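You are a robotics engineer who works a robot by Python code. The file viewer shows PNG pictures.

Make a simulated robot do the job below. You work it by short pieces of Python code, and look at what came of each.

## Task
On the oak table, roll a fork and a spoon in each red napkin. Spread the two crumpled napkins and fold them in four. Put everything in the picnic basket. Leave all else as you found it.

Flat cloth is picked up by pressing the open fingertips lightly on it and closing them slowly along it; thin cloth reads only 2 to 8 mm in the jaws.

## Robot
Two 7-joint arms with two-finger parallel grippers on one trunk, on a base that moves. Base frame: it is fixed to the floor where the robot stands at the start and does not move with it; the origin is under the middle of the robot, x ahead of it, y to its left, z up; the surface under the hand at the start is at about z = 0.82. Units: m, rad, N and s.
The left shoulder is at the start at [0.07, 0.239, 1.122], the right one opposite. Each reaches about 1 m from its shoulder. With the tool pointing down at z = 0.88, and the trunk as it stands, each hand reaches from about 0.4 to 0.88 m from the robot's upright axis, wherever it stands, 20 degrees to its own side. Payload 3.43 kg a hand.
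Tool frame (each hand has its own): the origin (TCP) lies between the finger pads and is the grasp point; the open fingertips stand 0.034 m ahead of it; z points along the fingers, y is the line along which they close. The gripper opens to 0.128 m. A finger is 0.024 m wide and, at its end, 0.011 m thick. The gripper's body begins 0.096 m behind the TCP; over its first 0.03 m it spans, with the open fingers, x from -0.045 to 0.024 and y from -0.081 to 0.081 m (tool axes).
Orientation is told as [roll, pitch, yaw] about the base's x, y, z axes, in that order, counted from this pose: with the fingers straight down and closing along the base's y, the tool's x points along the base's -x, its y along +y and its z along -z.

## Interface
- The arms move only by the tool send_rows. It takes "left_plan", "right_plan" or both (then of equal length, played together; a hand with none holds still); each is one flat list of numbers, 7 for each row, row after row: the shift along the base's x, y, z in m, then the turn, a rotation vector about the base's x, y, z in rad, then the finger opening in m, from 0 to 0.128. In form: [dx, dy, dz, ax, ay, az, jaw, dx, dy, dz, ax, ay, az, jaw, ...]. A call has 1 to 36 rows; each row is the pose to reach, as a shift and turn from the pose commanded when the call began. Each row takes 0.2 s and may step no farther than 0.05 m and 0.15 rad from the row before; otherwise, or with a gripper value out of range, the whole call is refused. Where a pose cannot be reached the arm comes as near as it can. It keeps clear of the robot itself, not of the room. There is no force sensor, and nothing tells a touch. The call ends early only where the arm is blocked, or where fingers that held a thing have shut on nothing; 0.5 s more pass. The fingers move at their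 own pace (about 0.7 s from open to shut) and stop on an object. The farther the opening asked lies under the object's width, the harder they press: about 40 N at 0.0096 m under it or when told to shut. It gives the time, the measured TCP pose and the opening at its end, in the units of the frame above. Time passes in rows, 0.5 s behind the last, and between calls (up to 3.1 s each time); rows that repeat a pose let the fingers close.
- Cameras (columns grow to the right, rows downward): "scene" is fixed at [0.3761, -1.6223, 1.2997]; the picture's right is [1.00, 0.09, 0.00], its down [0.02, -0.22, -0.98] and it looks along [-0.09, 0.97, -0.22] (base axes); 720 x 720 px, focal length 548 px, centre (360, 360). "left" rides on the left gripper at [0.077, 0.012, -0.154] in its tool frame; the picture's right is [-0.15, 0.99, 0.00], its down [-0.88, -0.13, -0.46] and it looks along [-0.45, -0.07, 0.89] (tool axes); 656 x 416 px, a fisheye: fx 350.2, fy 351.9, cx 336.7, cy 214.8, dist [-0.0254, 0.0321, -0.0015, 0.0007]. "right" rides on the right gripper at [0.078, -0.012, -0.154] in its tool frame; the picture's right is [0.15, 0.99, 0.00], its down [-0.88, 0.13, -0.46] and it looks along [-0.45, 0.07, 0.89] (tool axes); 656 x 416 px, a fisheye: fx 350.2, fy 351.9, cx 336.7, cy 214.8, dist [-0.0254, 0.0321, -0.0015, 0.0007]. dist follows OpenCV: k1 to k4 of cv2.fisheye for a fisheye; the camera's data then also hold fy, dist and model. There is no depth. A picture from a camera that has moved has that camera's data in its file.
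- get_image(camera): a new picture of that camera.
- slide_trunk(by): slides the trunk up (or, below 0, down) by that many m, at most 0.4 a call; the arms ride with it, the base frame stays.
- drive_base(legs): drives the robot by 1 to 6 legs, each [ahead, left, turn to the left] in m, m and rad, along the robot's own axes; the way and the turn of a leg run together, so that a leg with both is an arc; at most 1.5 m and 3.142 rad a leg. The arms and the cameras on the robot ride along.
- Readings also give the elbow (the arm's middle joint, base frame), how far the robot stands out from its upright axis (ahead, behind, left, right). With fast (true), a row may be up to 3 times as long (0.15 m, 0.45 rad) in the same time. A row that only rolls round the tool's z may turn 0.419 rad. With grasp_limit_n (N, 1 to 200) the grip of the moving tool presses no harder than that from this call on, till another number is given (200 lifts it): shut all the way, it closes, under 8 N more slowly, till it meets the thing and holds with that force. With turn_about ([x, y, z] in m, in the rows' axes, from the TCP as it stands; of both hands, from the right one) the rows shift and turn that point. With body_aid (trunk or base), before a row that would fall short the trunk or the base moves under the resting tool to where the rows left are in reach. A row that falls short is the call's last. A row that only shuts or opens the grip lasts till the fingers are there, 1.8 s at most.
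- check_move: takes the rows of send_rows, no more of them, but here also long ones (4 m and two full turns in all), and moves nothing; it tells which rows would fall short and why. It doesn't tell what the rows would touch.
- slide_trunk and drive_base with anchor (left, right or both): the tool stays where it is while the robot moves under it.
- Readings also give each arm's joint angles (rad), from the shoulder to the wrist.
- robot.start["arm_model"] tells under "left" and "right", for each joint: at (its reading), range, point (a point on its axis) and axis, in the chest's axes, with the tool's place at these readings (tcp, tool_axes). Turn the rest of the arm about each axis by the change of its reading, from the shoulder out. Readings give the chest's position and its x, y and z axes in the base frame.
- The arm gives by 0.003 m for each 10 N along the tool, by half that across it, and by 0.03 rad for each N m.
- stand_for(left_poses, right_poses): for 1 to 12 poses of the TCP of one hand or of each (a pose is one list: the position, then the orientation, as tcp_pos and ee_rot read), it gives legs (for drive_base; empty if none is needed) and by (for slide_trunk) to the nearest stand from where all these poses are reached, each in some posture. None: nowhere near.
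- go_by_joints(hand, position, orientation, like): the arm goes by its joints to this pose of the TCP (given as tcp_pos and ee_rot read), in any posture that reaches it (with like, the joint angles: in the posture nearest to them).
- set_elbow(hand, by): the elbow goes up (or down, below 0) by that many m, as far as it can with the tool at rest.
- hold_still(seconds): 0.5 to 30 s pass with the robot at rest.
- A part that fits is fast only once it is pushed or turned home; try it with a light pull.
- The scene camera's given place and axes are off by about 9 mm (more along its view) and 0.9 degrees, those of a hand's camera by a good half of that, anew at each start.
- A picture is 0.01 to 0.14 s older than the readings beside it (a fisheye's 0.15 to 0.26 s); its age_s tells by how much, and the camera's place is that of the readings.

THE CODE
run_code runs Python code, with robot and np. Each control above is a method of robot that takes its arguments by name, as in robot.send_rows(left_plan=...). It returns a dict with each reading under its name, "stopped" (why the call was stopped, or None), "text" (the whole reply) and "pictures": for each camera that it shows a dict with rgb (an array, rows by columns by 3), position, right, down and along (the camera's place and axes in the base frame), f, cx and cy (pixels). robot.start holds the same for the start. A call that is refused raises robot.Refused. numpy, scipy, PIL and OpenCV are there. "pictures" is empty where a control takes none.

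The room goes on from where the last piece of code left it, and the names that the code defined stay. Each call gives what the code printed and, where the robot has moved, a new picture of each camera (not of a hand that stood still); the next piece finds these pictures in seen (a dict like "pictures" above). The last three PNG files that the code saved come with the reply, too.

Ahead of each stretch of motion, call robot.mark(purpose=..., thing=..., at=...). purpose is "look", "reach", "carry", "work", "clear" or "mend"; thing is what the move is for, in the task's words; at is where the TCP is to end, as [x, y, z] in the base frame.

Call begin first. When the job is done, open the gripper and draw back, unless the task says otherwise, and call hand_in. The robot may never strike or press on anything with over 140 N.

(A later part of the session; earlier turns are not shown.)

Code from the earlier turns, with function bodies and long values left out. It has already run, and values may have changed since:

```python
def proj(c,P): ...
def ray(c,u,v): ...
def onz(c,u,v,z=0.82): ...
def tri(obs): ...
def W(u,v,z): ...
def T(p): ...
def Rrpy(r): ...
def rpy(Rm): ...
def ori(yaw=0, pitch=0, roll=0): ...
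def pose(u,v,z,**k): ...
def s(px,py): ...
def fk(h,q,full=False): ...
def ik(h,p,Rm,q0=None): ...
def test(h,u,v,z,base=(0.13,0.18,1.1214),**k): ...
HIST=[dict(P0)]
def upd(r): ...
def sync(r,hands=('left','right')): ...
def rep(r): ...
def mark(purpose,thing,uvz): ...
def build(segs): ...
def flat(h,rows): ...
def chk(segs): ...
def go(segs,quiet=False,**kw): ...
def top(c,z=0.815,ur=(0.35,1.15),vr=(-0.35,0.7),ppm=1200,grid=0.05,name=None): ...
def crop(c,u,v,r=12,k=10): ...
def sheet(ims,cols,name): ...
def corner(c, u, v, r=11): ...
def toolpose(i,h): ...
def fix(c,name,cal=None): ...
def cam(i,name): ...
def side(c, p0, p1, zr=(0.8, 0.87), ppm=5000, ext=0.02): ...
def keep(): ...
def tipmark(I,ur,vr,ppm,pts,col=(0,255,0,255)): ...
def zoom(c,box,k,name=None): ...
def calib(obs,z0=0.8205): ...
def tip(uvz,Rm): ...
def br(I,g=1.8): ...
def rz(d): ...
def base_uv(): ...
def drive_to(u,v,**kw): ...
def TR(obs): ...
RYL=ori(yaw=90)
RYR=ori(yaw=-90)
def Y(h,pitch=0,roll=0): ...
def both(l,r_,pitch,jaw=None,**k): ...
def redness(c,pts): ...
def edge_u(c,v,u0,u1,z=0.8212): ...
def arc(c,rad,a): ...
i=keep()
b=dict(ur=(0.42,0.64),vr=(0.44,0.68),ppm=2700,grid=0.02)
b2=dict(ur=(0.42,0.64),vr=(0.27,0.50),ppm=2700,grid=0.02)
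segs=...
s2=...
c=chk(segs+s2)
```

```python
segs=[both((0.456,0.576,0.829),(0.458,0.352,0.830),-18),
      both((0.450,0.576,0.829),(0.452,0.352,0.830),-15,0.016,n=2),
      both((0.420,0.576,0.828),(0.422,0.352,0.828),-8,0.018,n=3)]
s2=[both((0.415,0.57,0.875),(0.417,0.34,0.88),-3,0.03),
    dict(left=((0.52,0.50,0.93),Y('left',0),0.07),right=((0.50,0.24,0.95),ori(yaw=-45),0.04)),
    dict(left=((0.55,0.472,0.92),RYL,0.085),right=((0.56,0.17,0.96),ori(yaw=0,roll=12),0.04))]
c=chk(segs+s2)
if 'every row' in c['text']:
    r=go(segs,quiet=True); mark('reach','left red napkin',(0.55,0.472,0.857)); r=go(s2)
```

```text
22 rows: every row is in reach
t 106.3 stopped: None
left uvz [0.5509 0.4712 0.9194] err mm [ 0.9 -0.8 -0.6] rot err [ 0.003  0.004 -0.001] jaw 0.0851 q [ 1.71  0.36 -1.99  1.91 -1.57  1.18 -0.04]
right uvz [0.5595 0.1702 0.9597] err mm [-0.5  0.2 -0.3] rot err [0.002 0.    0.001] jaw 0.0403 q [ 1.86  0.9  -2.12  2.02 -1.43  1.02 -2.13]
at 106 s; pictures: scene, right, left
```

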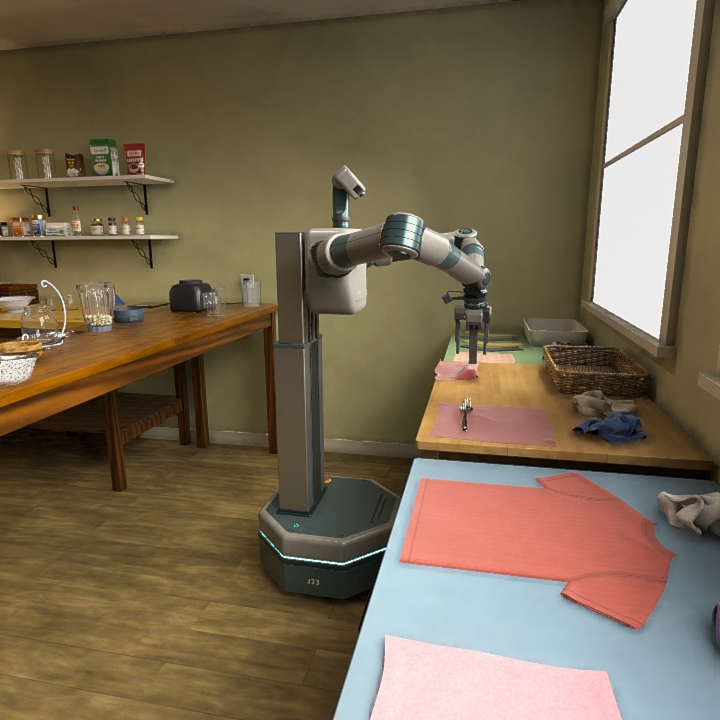

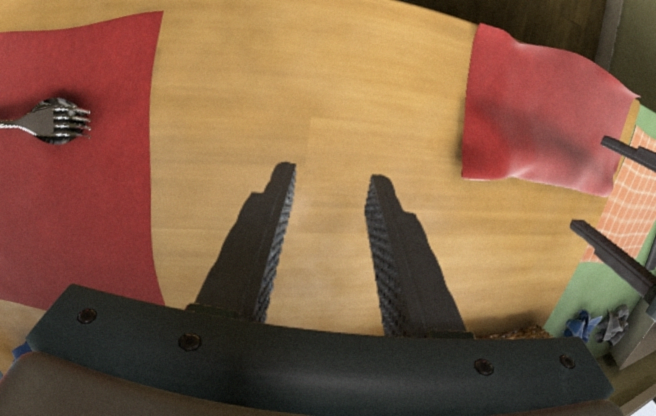

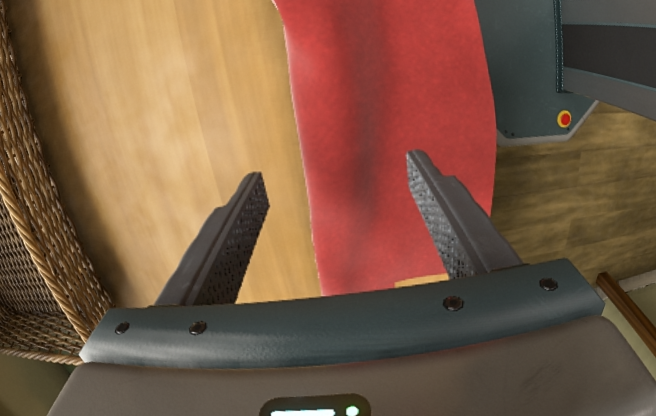

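```python
i=keep()
b=dict(ur=(0.40,0.62),vr=(0.28,0.66),ppm=2600,grid=0.02)
sheet([top(cam(i,'left'),z=0.83,**b),top(cam(i,'right'),z=0.83,**b)],1,'a.png')
side(cam(i,'scene'),(0.42,0.34),(0.66,0.34),zr=(0.79,0.92),ppm=4500).save('c.png')
zoom(HIST[i]['right'],(440,0,656,220),4.5,'b.png')
```

```text
at 106 s; pictures: a.png, c.png, b.png
```

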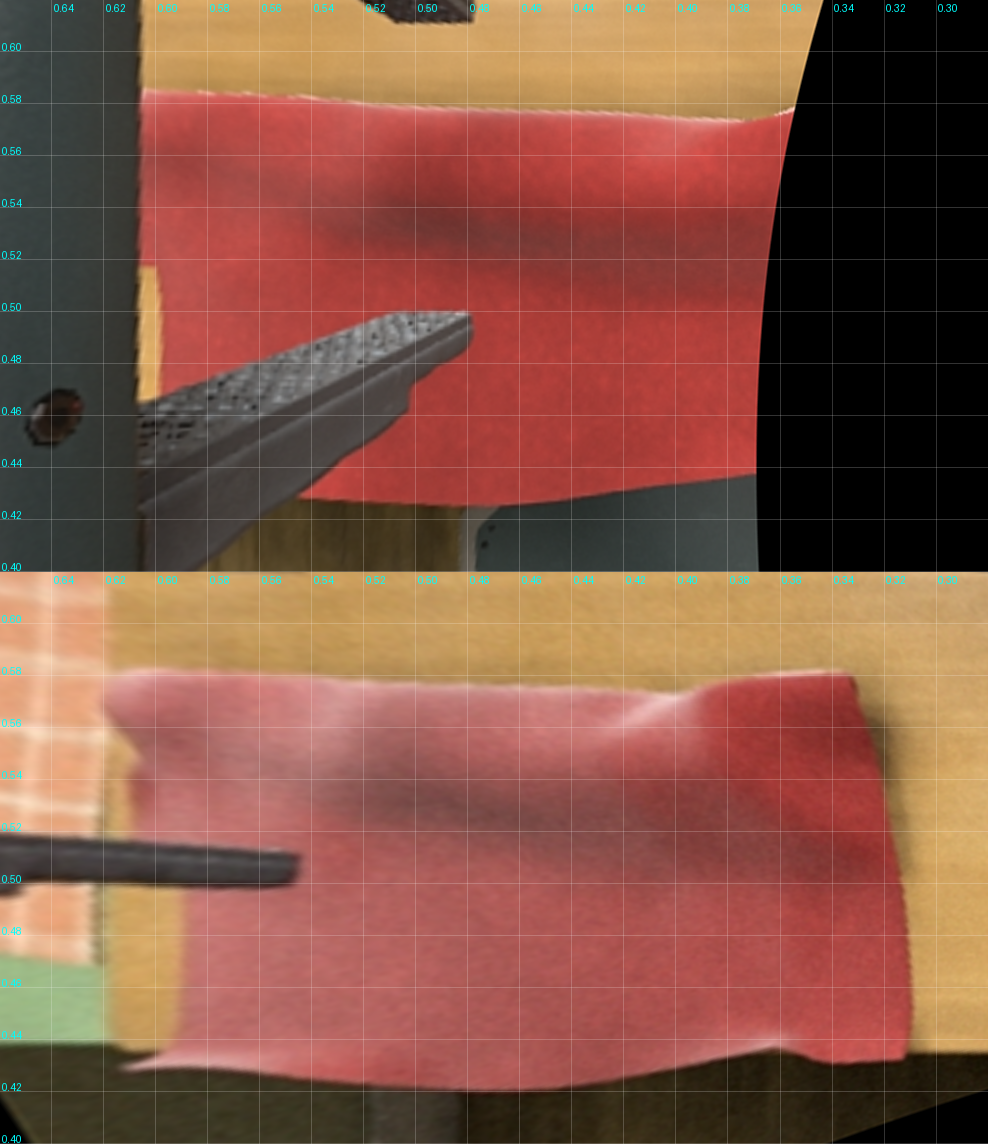

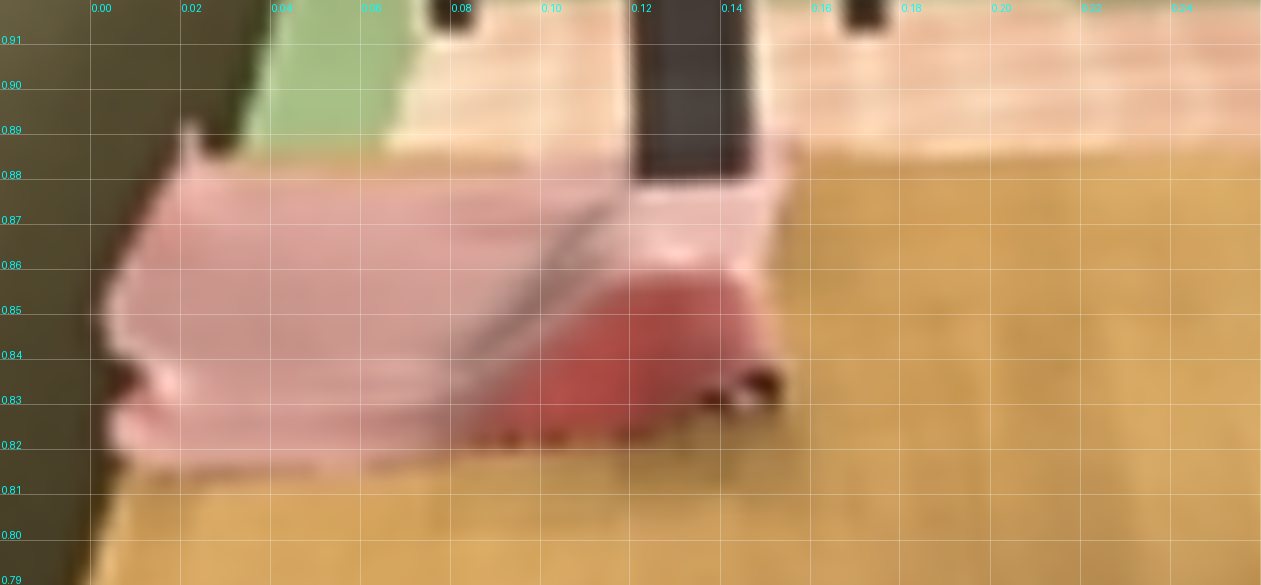

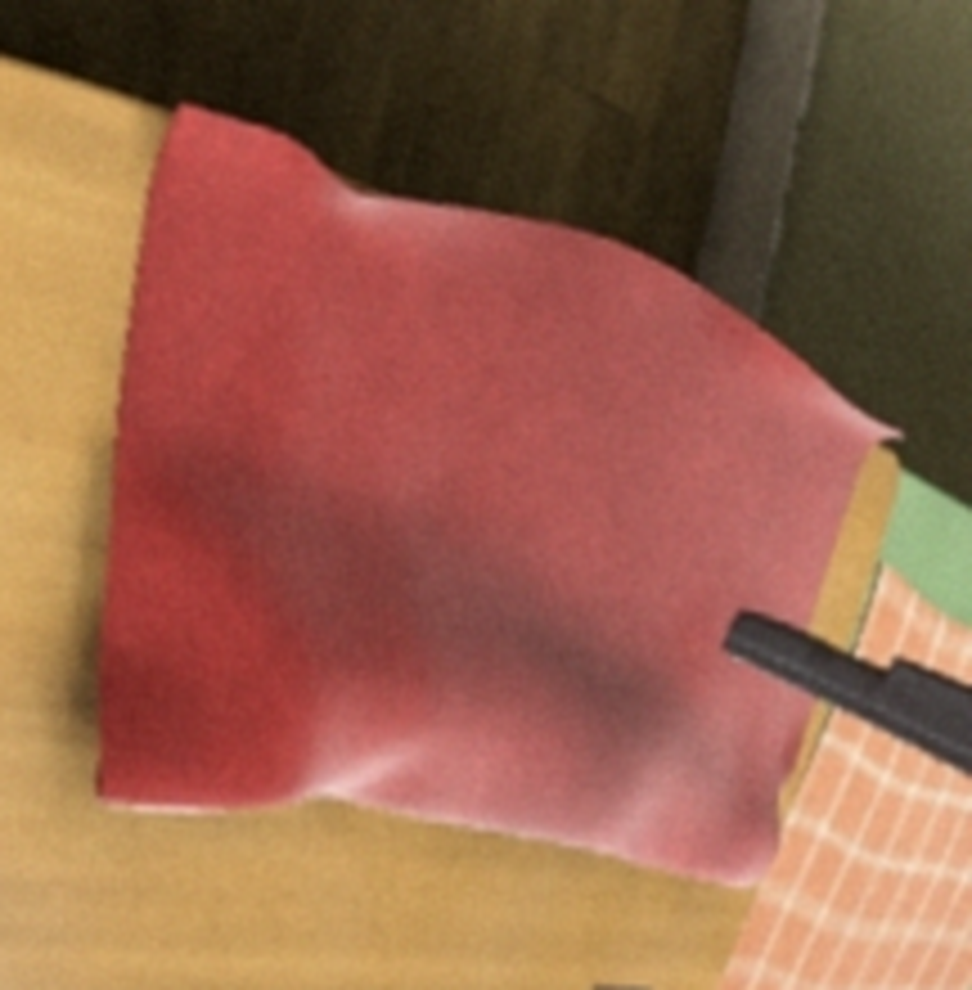

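```python
segs=[dict(left=((0.5555,0.472,0.875),RYL,0.064),step=0.025),
      dict(left=((0.5555,0.472,0.8575),None,None),step=0.009),
      dict(left=((0.561,0.472,0.8572),None,0.022),n=6),
      dict(left=((0.561,0.472,0.8572),None,0.0),n=4),dict(left=(None,None,0.0),n=1)]
r=go(segs,grasp_limit_n=10)
```

```text
t 112.7 stopped: None
left uvz [0.5615 0.4721 0.8572] err mm [0.5 0.1 0. ] rot err [ 0.     0.002 -0.003] jaw 0.0125 q [ 1.61  0.33 -2.05  1.83 -1.66  1.11 -0.06]
right uvz [0.5595 0.1701 0.9596] err mm [-0.5  0.1 -0.4] rot err [0.002 0.    0.003] jaw 0.0403 q [ 1.86  0.9  -2.12  2.02 -1.43  1.02 -2.13]
at 113 s; pictures: scene, left
```

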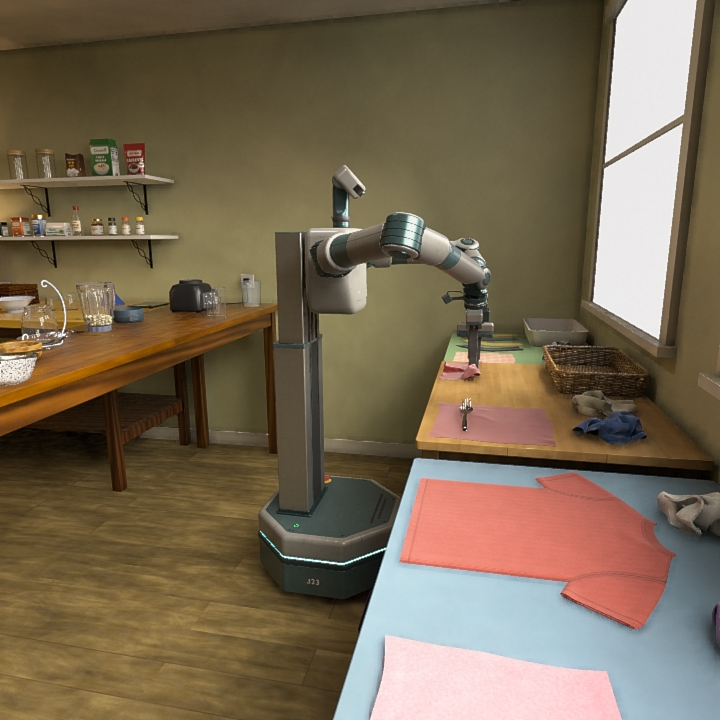

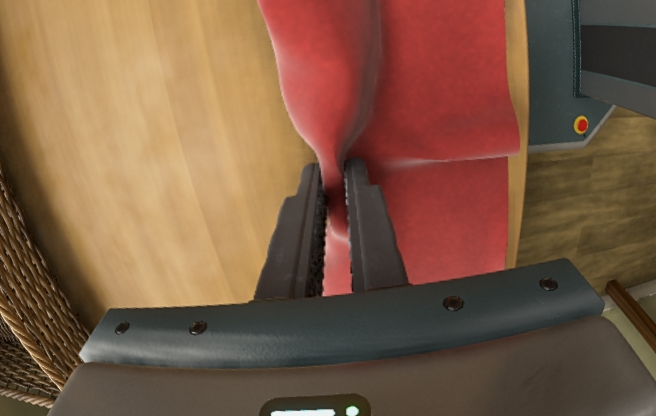

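```python
def snap(*names):
    for n in names:
        g=robot.get_image(camera=n); seen[n]=g['pictures'][n]
snap('right'); i=keep()
b=dict(ur=(0.40,0.62),vr=(0.28,0.66),ppm=2600,grid=0.02)
sheet([top(cam(i,'left'),z=0.83,**b),top(cam(i,'right'),z=0.83,**b)],1,'a.png')
side(cam(i,'scene'),(0.42,0.34),(0.66,0.34),zr=(0.79,0.92),ppm=4500).save('c.png')
zoom(HIST[i]['right'],(440,0,656,220),4.5,'b.png')
```

```text
at 113 s; pictures: a.png, c.png, b.png
```

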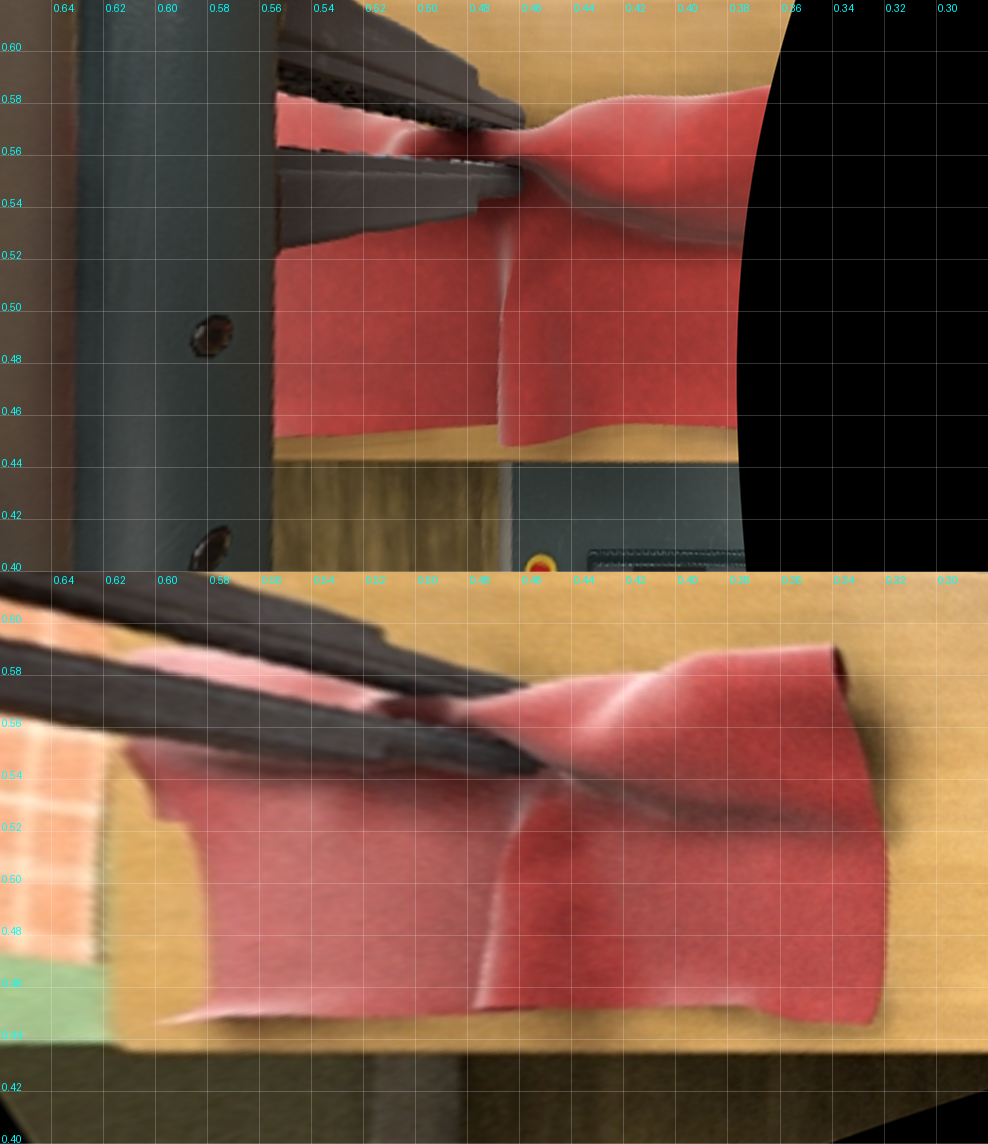

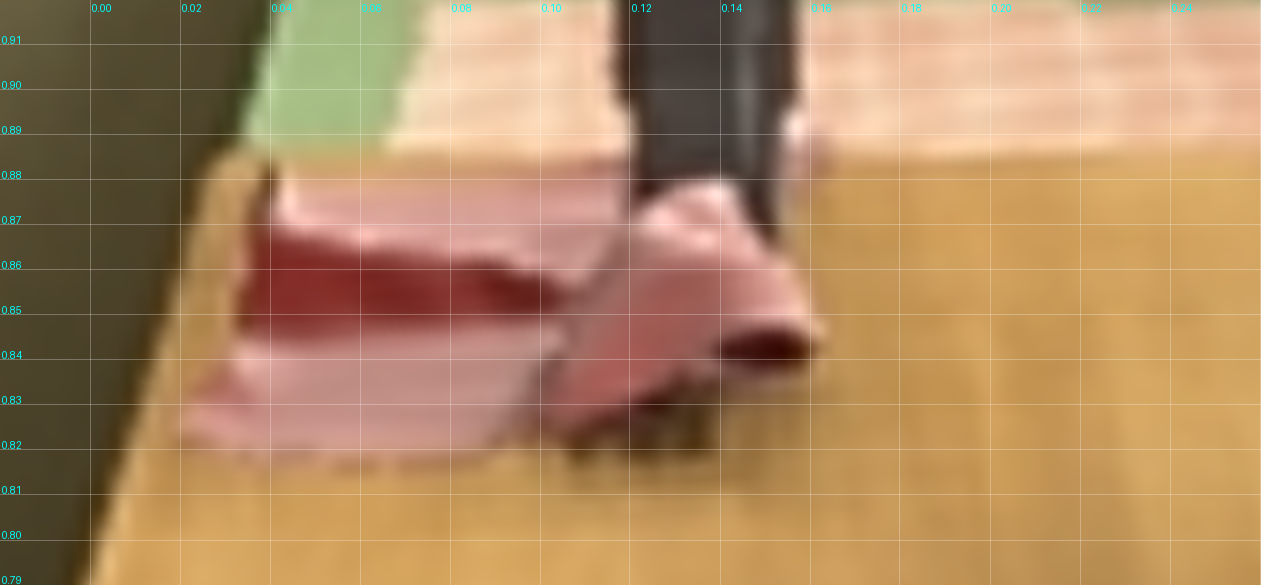

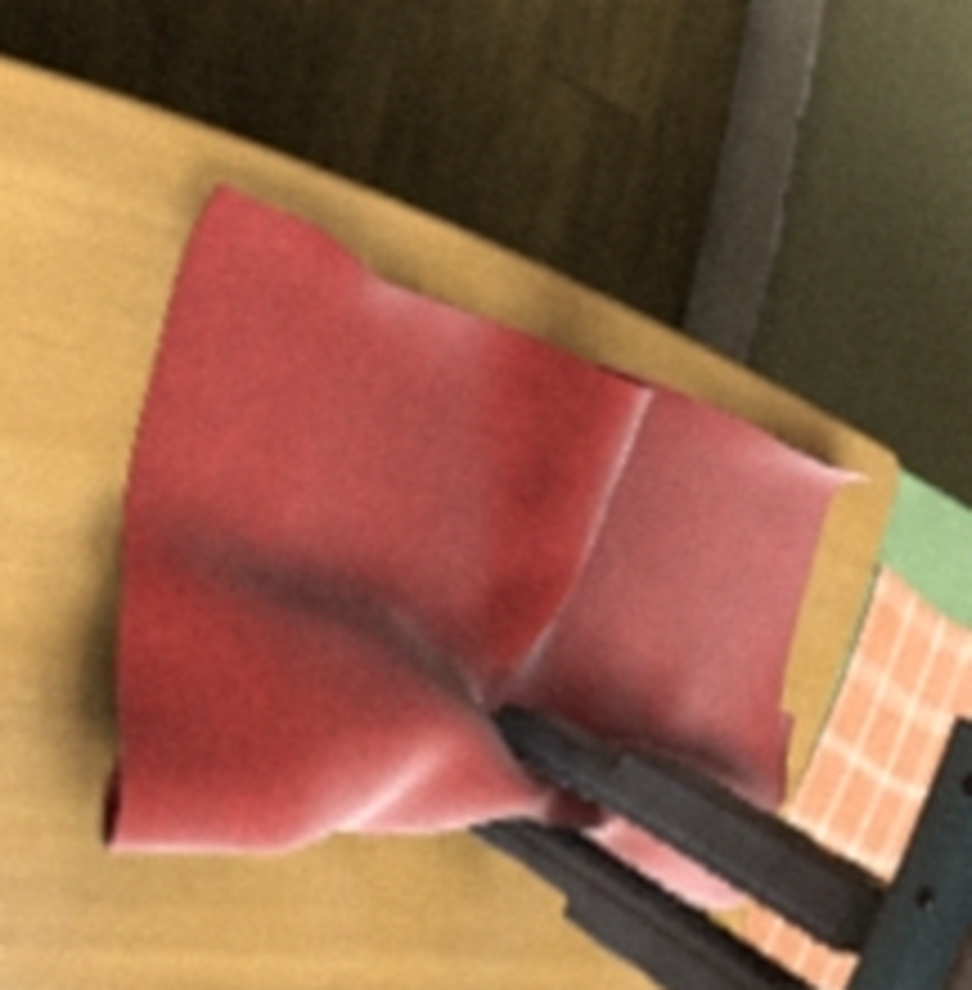

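```python
mark('work','left red napkin',(0.53,0.472,0.86))
segs=[dict(left=((0.56,0.472,0.885),None,None),step=0.012),
      dict(left=((0.59,0.472,0.945),None,None),step=0.022),
      dict(left=((0.66,0.472,0.972),None,None),step=0.025)]
r=go(segs); snap('right')
```

```text
t 115.5 stopped: None
left uvz [0.6607 0.4716 0.9715] err mm [ 0.7 -0.4 -0.5] rot err [ 0.002 -0.002 -0.003] jaw 0.0119 q [ 1.74  0.31 -1.92  1.56 -1.41  1.27 -0.38]
right uvz [0.5596 0.1701 0.9595] err mm [-0.4  0.1 -0.5] rot err [0.002 0.    0.003] jaw 0.0403 q [ 1.86  0.9  -2.12  2.02 -1.43  1.02 -2.13]
at 116 s; pictures: scene, left
```

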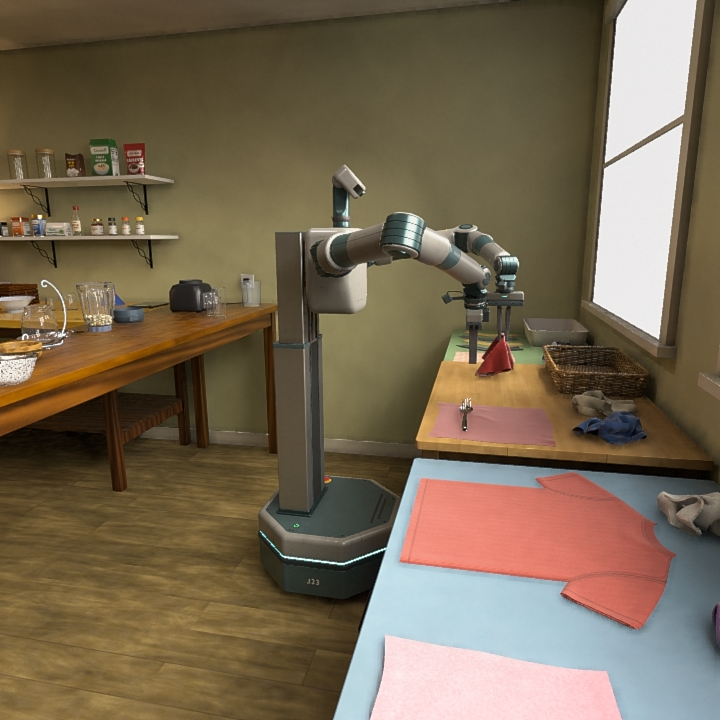

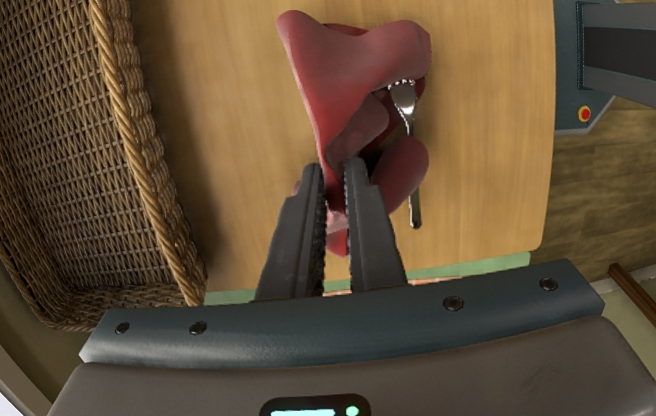

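```python
i=keep()
zoom(HIST[i]['right'],(400,60,656,340),3.6,'a.png')
zoom(HIST[i]['left'],(240,0,480,280),3.6,'b.png')
zoom(HIST[i]['scene'],(440,310,550,395),10,'c.png')
```

```text
at 116 s; pictures: a.png, b.png, c.png
```

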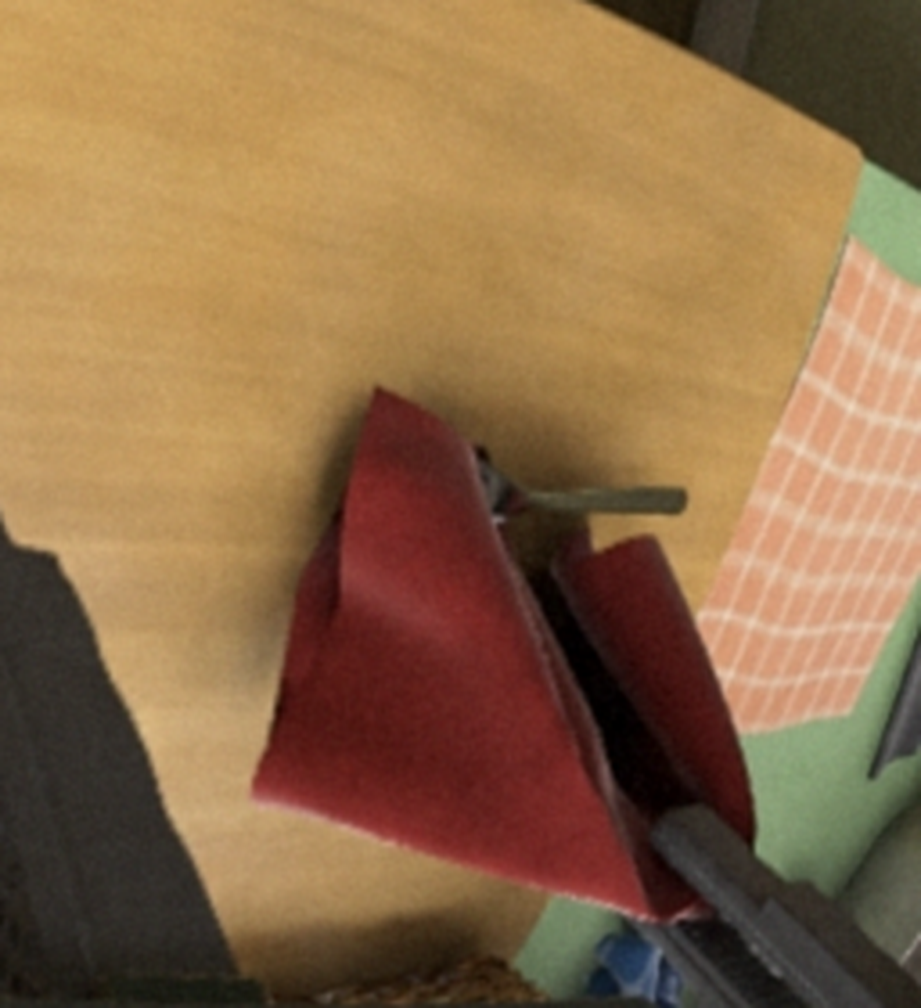

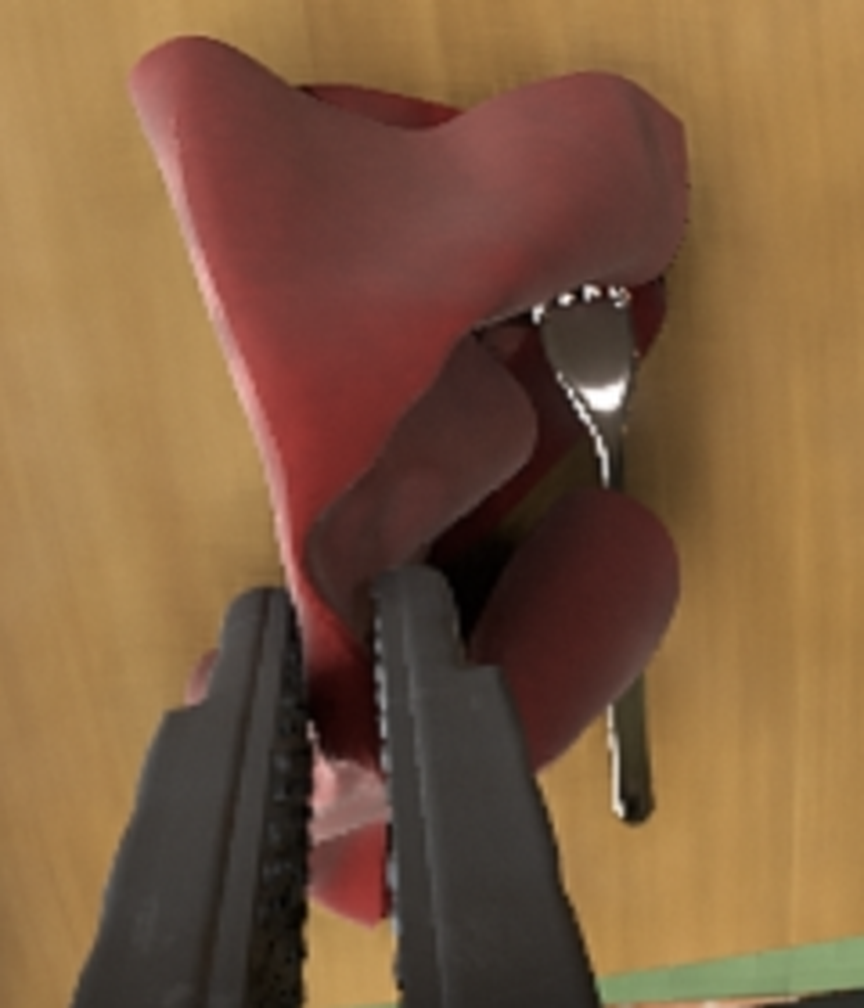

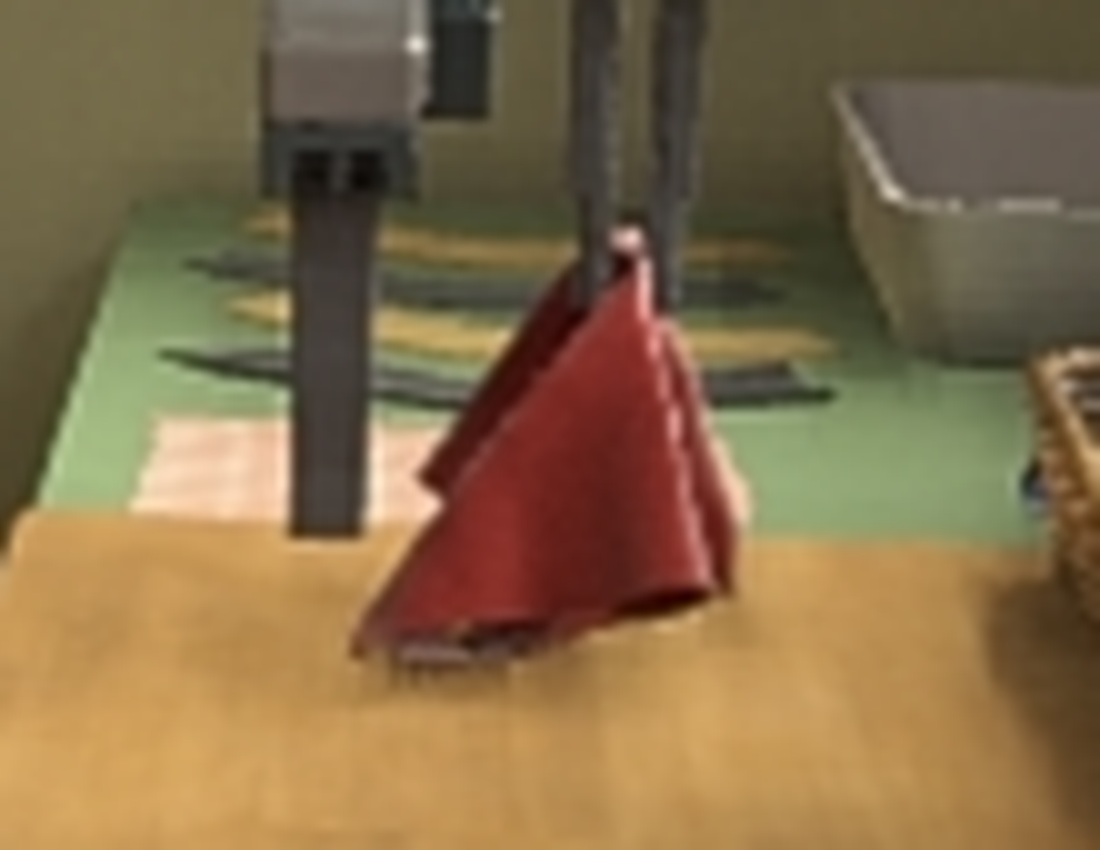

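```python
mark('mend','left red napkin',(0.51,0.47,0.859))
segs=[dict(left=((0.70,0.472,1.03),None,None),step=0.03),
      dict(left=((0.745,0.472,1.05),None,None),step=0.025),
      dict(left=((0.72,0.472,1.02),None,None),step=0.025),
      dict(left=((0.60,0.472,0.92),None,None),step=0.025),
      dict(left=((0.515,0.472,0.862),None,None),step=0.02)]
c=chk(segs)
if 'every row' in c['text']: r=go(segs); snap('right')
```

```text
20 rows: every row is in reach
t 120.4 stopped: None
left uvz [0.5162 0.4719 0.8614] err mm [ 1.2 -0.1 -0.6] rot err [ 0.002 -0.005 -0.003] jaw 0.0119 q [ 1.62  0.34 -2.06  1.98 -1.74  1.12  0.09]
right uvz [0.5595 0.1701 0.9596] err mm [-0.5  0.1 -0.4] rot err [0.002 0.    0.003] jaw 0.0403 q [ 1.86  0.9  -2.13  2.02 -1.43  1.02 -2.13]
at 121 s; pictures: scene, left
```

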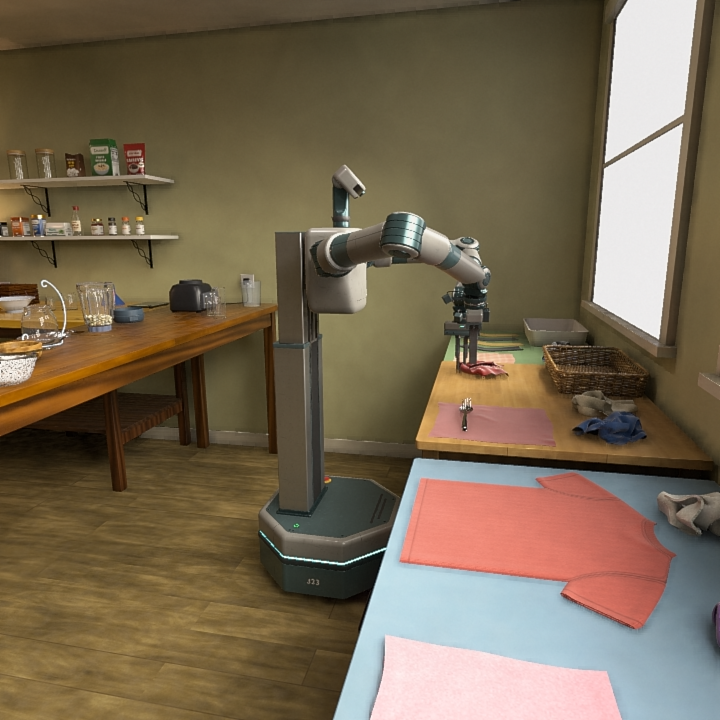

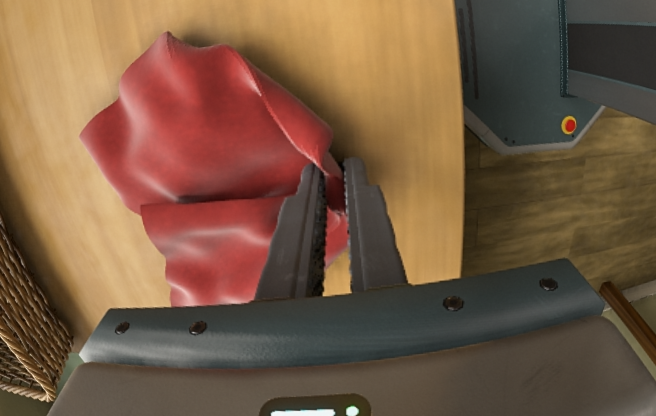

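```python
mark('clear','left red napkin',(0.53,0.54,0.96))
r=go([dict(left=(None,None,0.03),n=2),dict(left=((0.513,0.474,0.90),None,0.035),step=0.02),
      dict(left=((0.52,0.535,0.97),None,0.04),right=((0.52,0.305,0.97),RYR,0.04))])
snap('left','right','scene'); iHeap=keep()
mark('reach','right red napkin',(0.52,0.01,0.97))
r=drive_to(0.02,-0.104)
```

```text
t 125.1 stopped: None
left uvz [0.5207 0.5356 0.9693] err mm [ 0.7  0.6 -0.7] rot err [ 0.002 -0.    -0.003] jaw 0.0383 q [ 1.83  0.52 -2.01  2.1  -1.54  1.2  -0.05]
right uvz [0.5198 0.3051 0.9705] err mm [-0.2  0.1  0.5] rot err [0.    0.    0.002] jaw 0.0403 q [ 1.91  0.48 -2.12  2.11 -1.49  1.09 -0.04]
t 128.3 stopped: None
left uvz [0.5161 0.0154 0.9691] err mm [0. 0. 0.] rot err [0. 0. 0.] jaw 0.0383 q [ 1.83  0.52 -2.01  2.1  -1.54  1.2  -0.05]
right uvz [ 0.5156 -0.2151  0.9703] err mm [0. 0. 0.] rot err [0. 0. 0.] jaw 0.0403 q [ 1.91  0.48 -2.12  2.11 -1.49  1.09 -0.04]
base (array([ 0.01846684, -0.10087114]), -0.129)
at 128 s; pictures: scene, right, left
```

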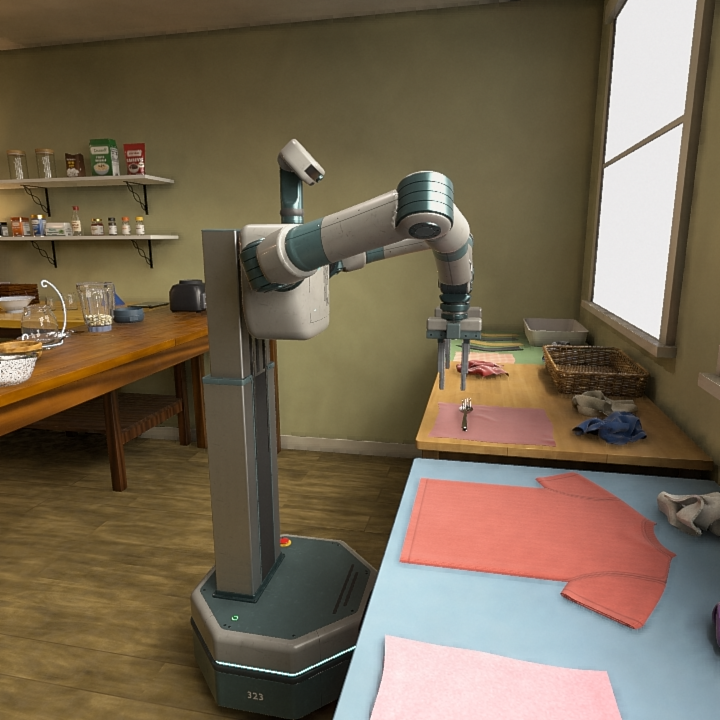

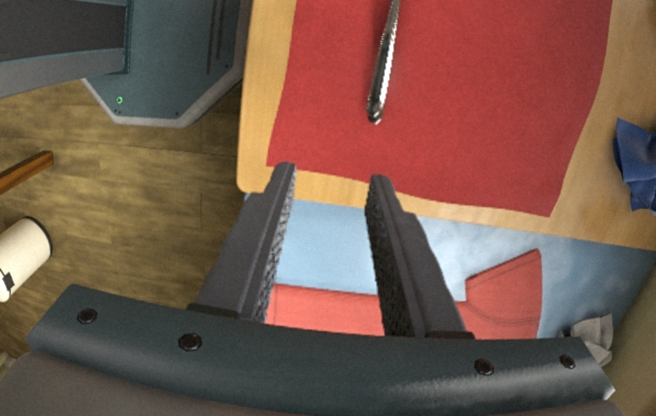

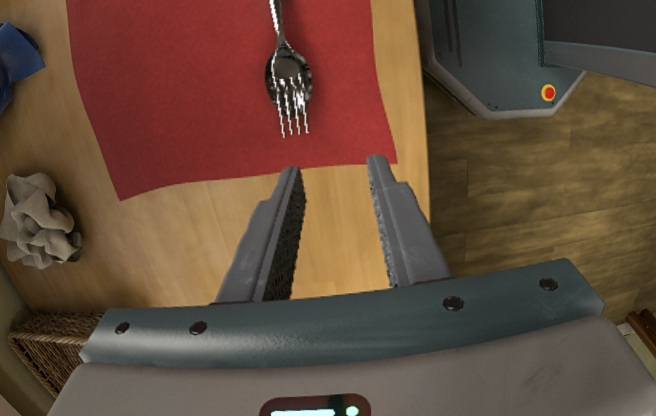

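```python
i=keep()
b=dict(ur=(0.42,0.80),vr=(-0.14,0.09),ppm=2200,grid=0.02); b2=dict(ur=(0.42,0.80),vr=(-0.30,-0.07),ppm=2200,grid=0.02)
sheet([top(cam(i,'left'),z=0.8212,**b),top(cam(i,'right'),z=0.8212,**b2)],2,'a.png')
print([(v,float(edge_u(cam(i,'left'),v,0.448,0.495))) for v in (0.035,0.02,0.0,-0.03,-0.06,-0.09)],[(v,float(edge_u(cam(i,'right'),v,0.448,0.495))) for v in (-0.12,-0.15,-0.18,-0.21,-0.23,-0.24)])
b=dict(ur=(0.42,0.80),vr=(0.28,0.66),ppm=1700,grid=0.02)
sheet([top(cam(iHeap,'left'),z=0.83,**b),top(cam(iHeap,'right'),z=0.83,**b)],2,'b.png')
```

```text
[(0.035, 0.4669), (0.02, 0.4693), (0.0, 0.4723), (-0.03, 0.4754), (-0.06, 0.4747), (-0.09, 0.4723)] [(-0.12, 0.4693), (-0.15, 0.4695), (-0.18, 0.4678), (-0.21, 0.4638), (-0.23, 0.4612), (-0.24, 0.4605)]
at 128 s; pictures: a.png, b.png
```

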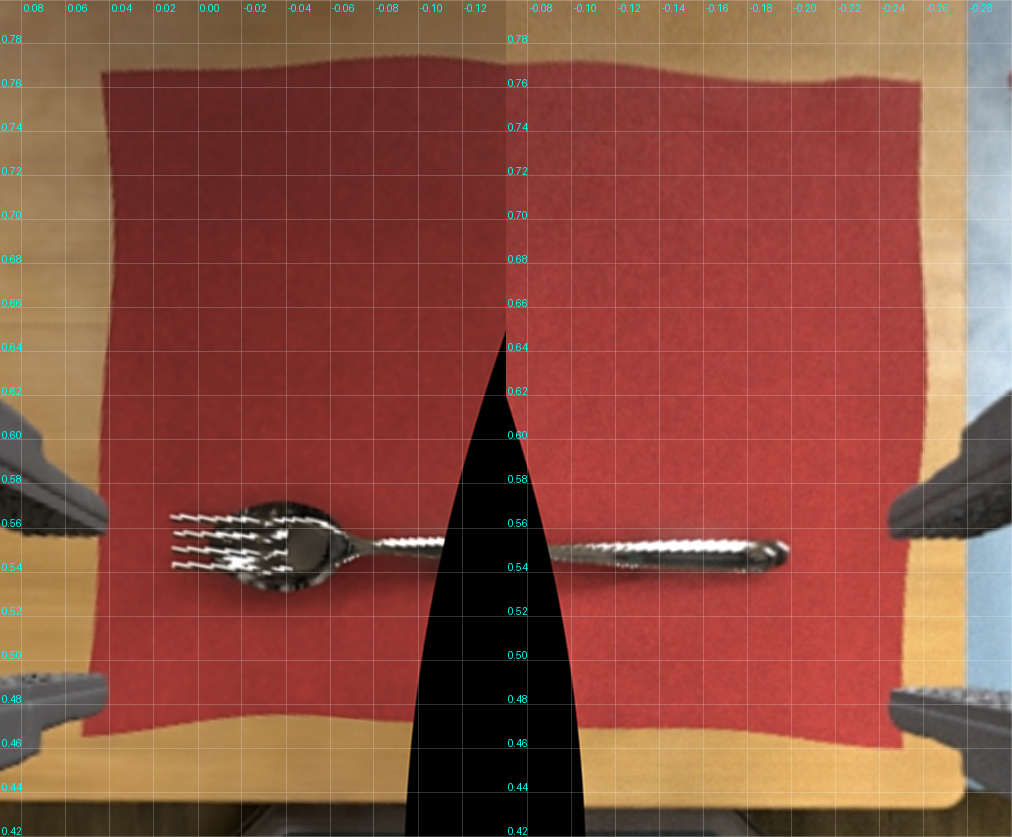

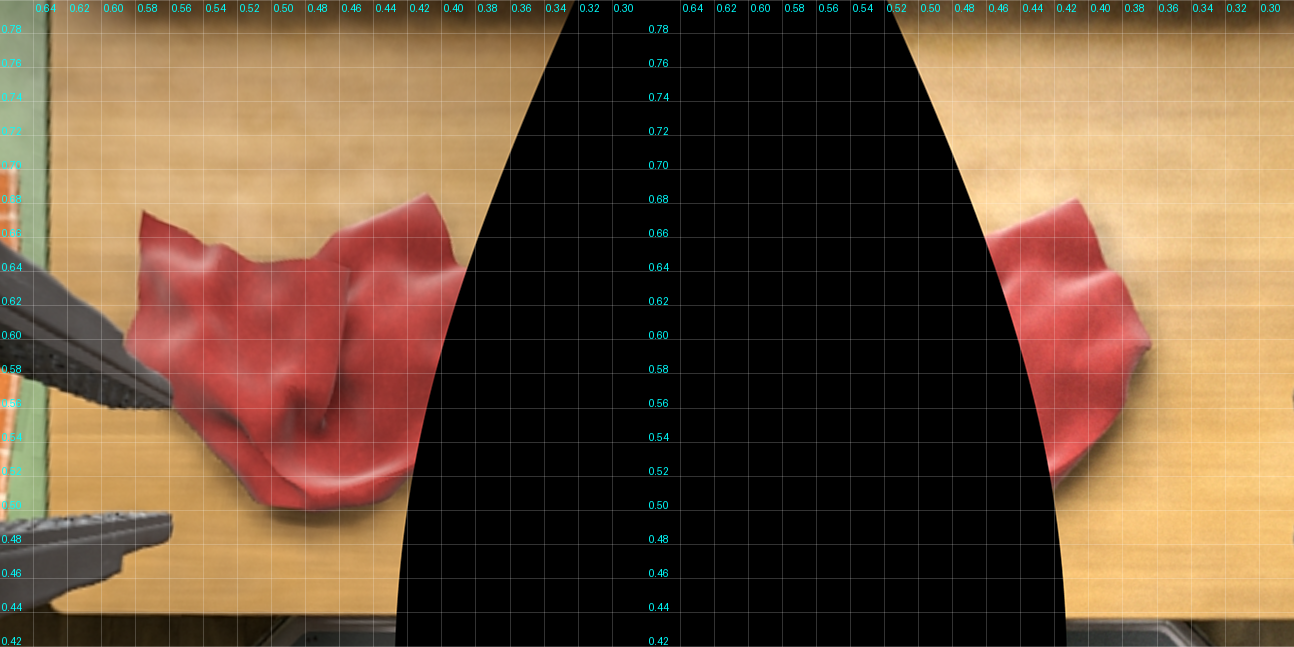

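```python
mark('reach','right red napkin',(0.479,0.024,0.852))
segs=[dict(left=((0.4795,0.024,0.868),RYL,0.038),right=((0.4735,-0.221,0.868),RYR,0.038),step=0.03),
      dict(left=((0.4795,0.024,0.852),None,None),right=((0.4735,-0.221,0.852),None,None),step=0.008),
      dict(left=(None,None,None),right=(None,None,None)),
      dict(left=((0.4975,0.024,0.852),None,0.0),right=((0.4915,-0.221,0.852),None,0.0),n=8)]
fl=[both((0.502,0.024,0.834),(0.497,-0.221,0.834),4,n=2),
    both((0.515,0.024,0.849),(0.512,-0.221,0.848),14,n=2),
    both((0.535,0.024,0.857),(0.532,-0.221,0.853),25,n=2),
    both((0.558,0.024,0.858),(0.553,-0.221,0.849),35,n=2),
    both((0.580,0.024,0.851),(0.573,-0.221,0.838),42,n=3)]
c=chk(segs+fl); r=go(segs,grasp_limit_n=25)
if min(r['left_grip_width'],r['right_grip_width'])>0.0008 and 'every row' in c['text']:
    mark('work','right red napkin',(0.60,0.024,0.876)); r=go(fl)
```

```text
26 rows: every row is in reach
t 132.1 stopped: None
left uvz [0.4968 0.0215 0.8548] err mm [-0.7 -2.5  2.8] rot err [-0.004 -0.004 -0.003] jaw 0.002 q [ 1.64  0.51 -2.12  2.09 -1.8   1.1   0.04]
right uvz [ 0.4906 -0.2215  0.8548] err mm [-0.9 -0.5  2.8] rot err [ 0.005 -0.004  0.005] jaw 0.0063 q [ 1.67  0.47 -2.17  2.1  -1.8   1.04  0.09]
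t 134.9 stopped: None
left uvz [0.6024 0.0223 0.8767] err mm [-0.3 -1.7  0.4] rot err [ 0.    -0.005  0.002] jaw 0.002 q [ 1.47  0.24 -1.97  1.01 -0.95  1.71 -0.88]
right uvz [ 0.5952 -0.2218  0.8634] err mm [-0.5 -0.8  0.1] rot err [ 0.005  0.004 -0.002] jaw 0.002 q [ 1.46  0.24 -2.01  1.02 -0.92  1.68 -0.89]
at 135 s; pictures: scene, right, left
```

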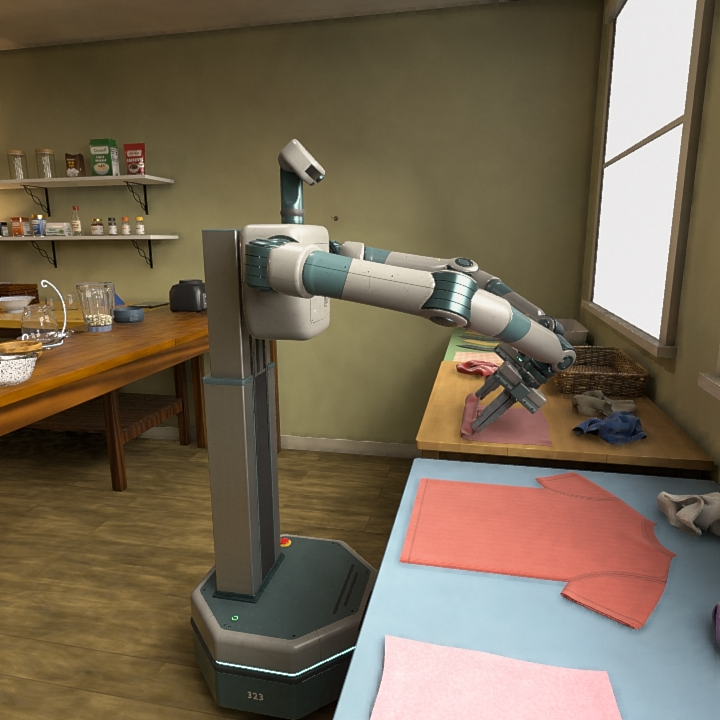

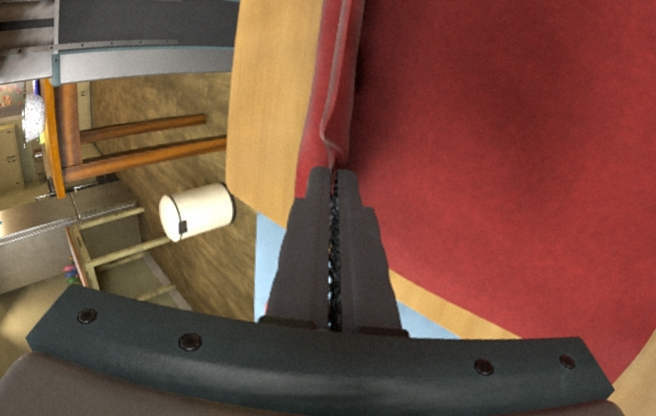

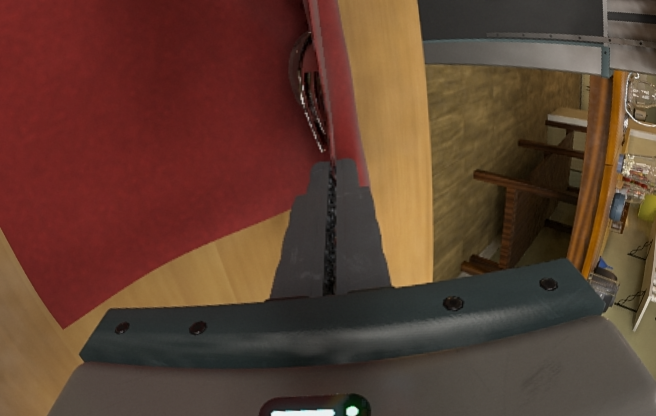

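```python
i=keep()
sheet([br(zoom(HIST[i]['left'],(260,0,400,210),4.4),1.7),br(zoom(HIST[i]['right'],(270,0,410,210),4.4),1.3)],2,'a.png')
side(cam(i,'scene'),(0.48,-0.24),(0.70,-0.24),zr=(0.79,0.93),ppm=4500).save('c.png')
b=dict(ur=(0.48,0.66),vr=(-0.12,0.08),ppm=3000,grid=0.02); b2=dict(ur=(0.48,0.66),vr=(-0.29,-0.09),ppm=3000,grid=0.02)
sheet([br(top(cam(i,'left'),z=0.832,**b),1.7),br(top(cam(i,'right'),z=0.826,**b2),1.3)],2,'b.png')
```

```text
at 135 s; pictures: a.png, c.png, b.png
```

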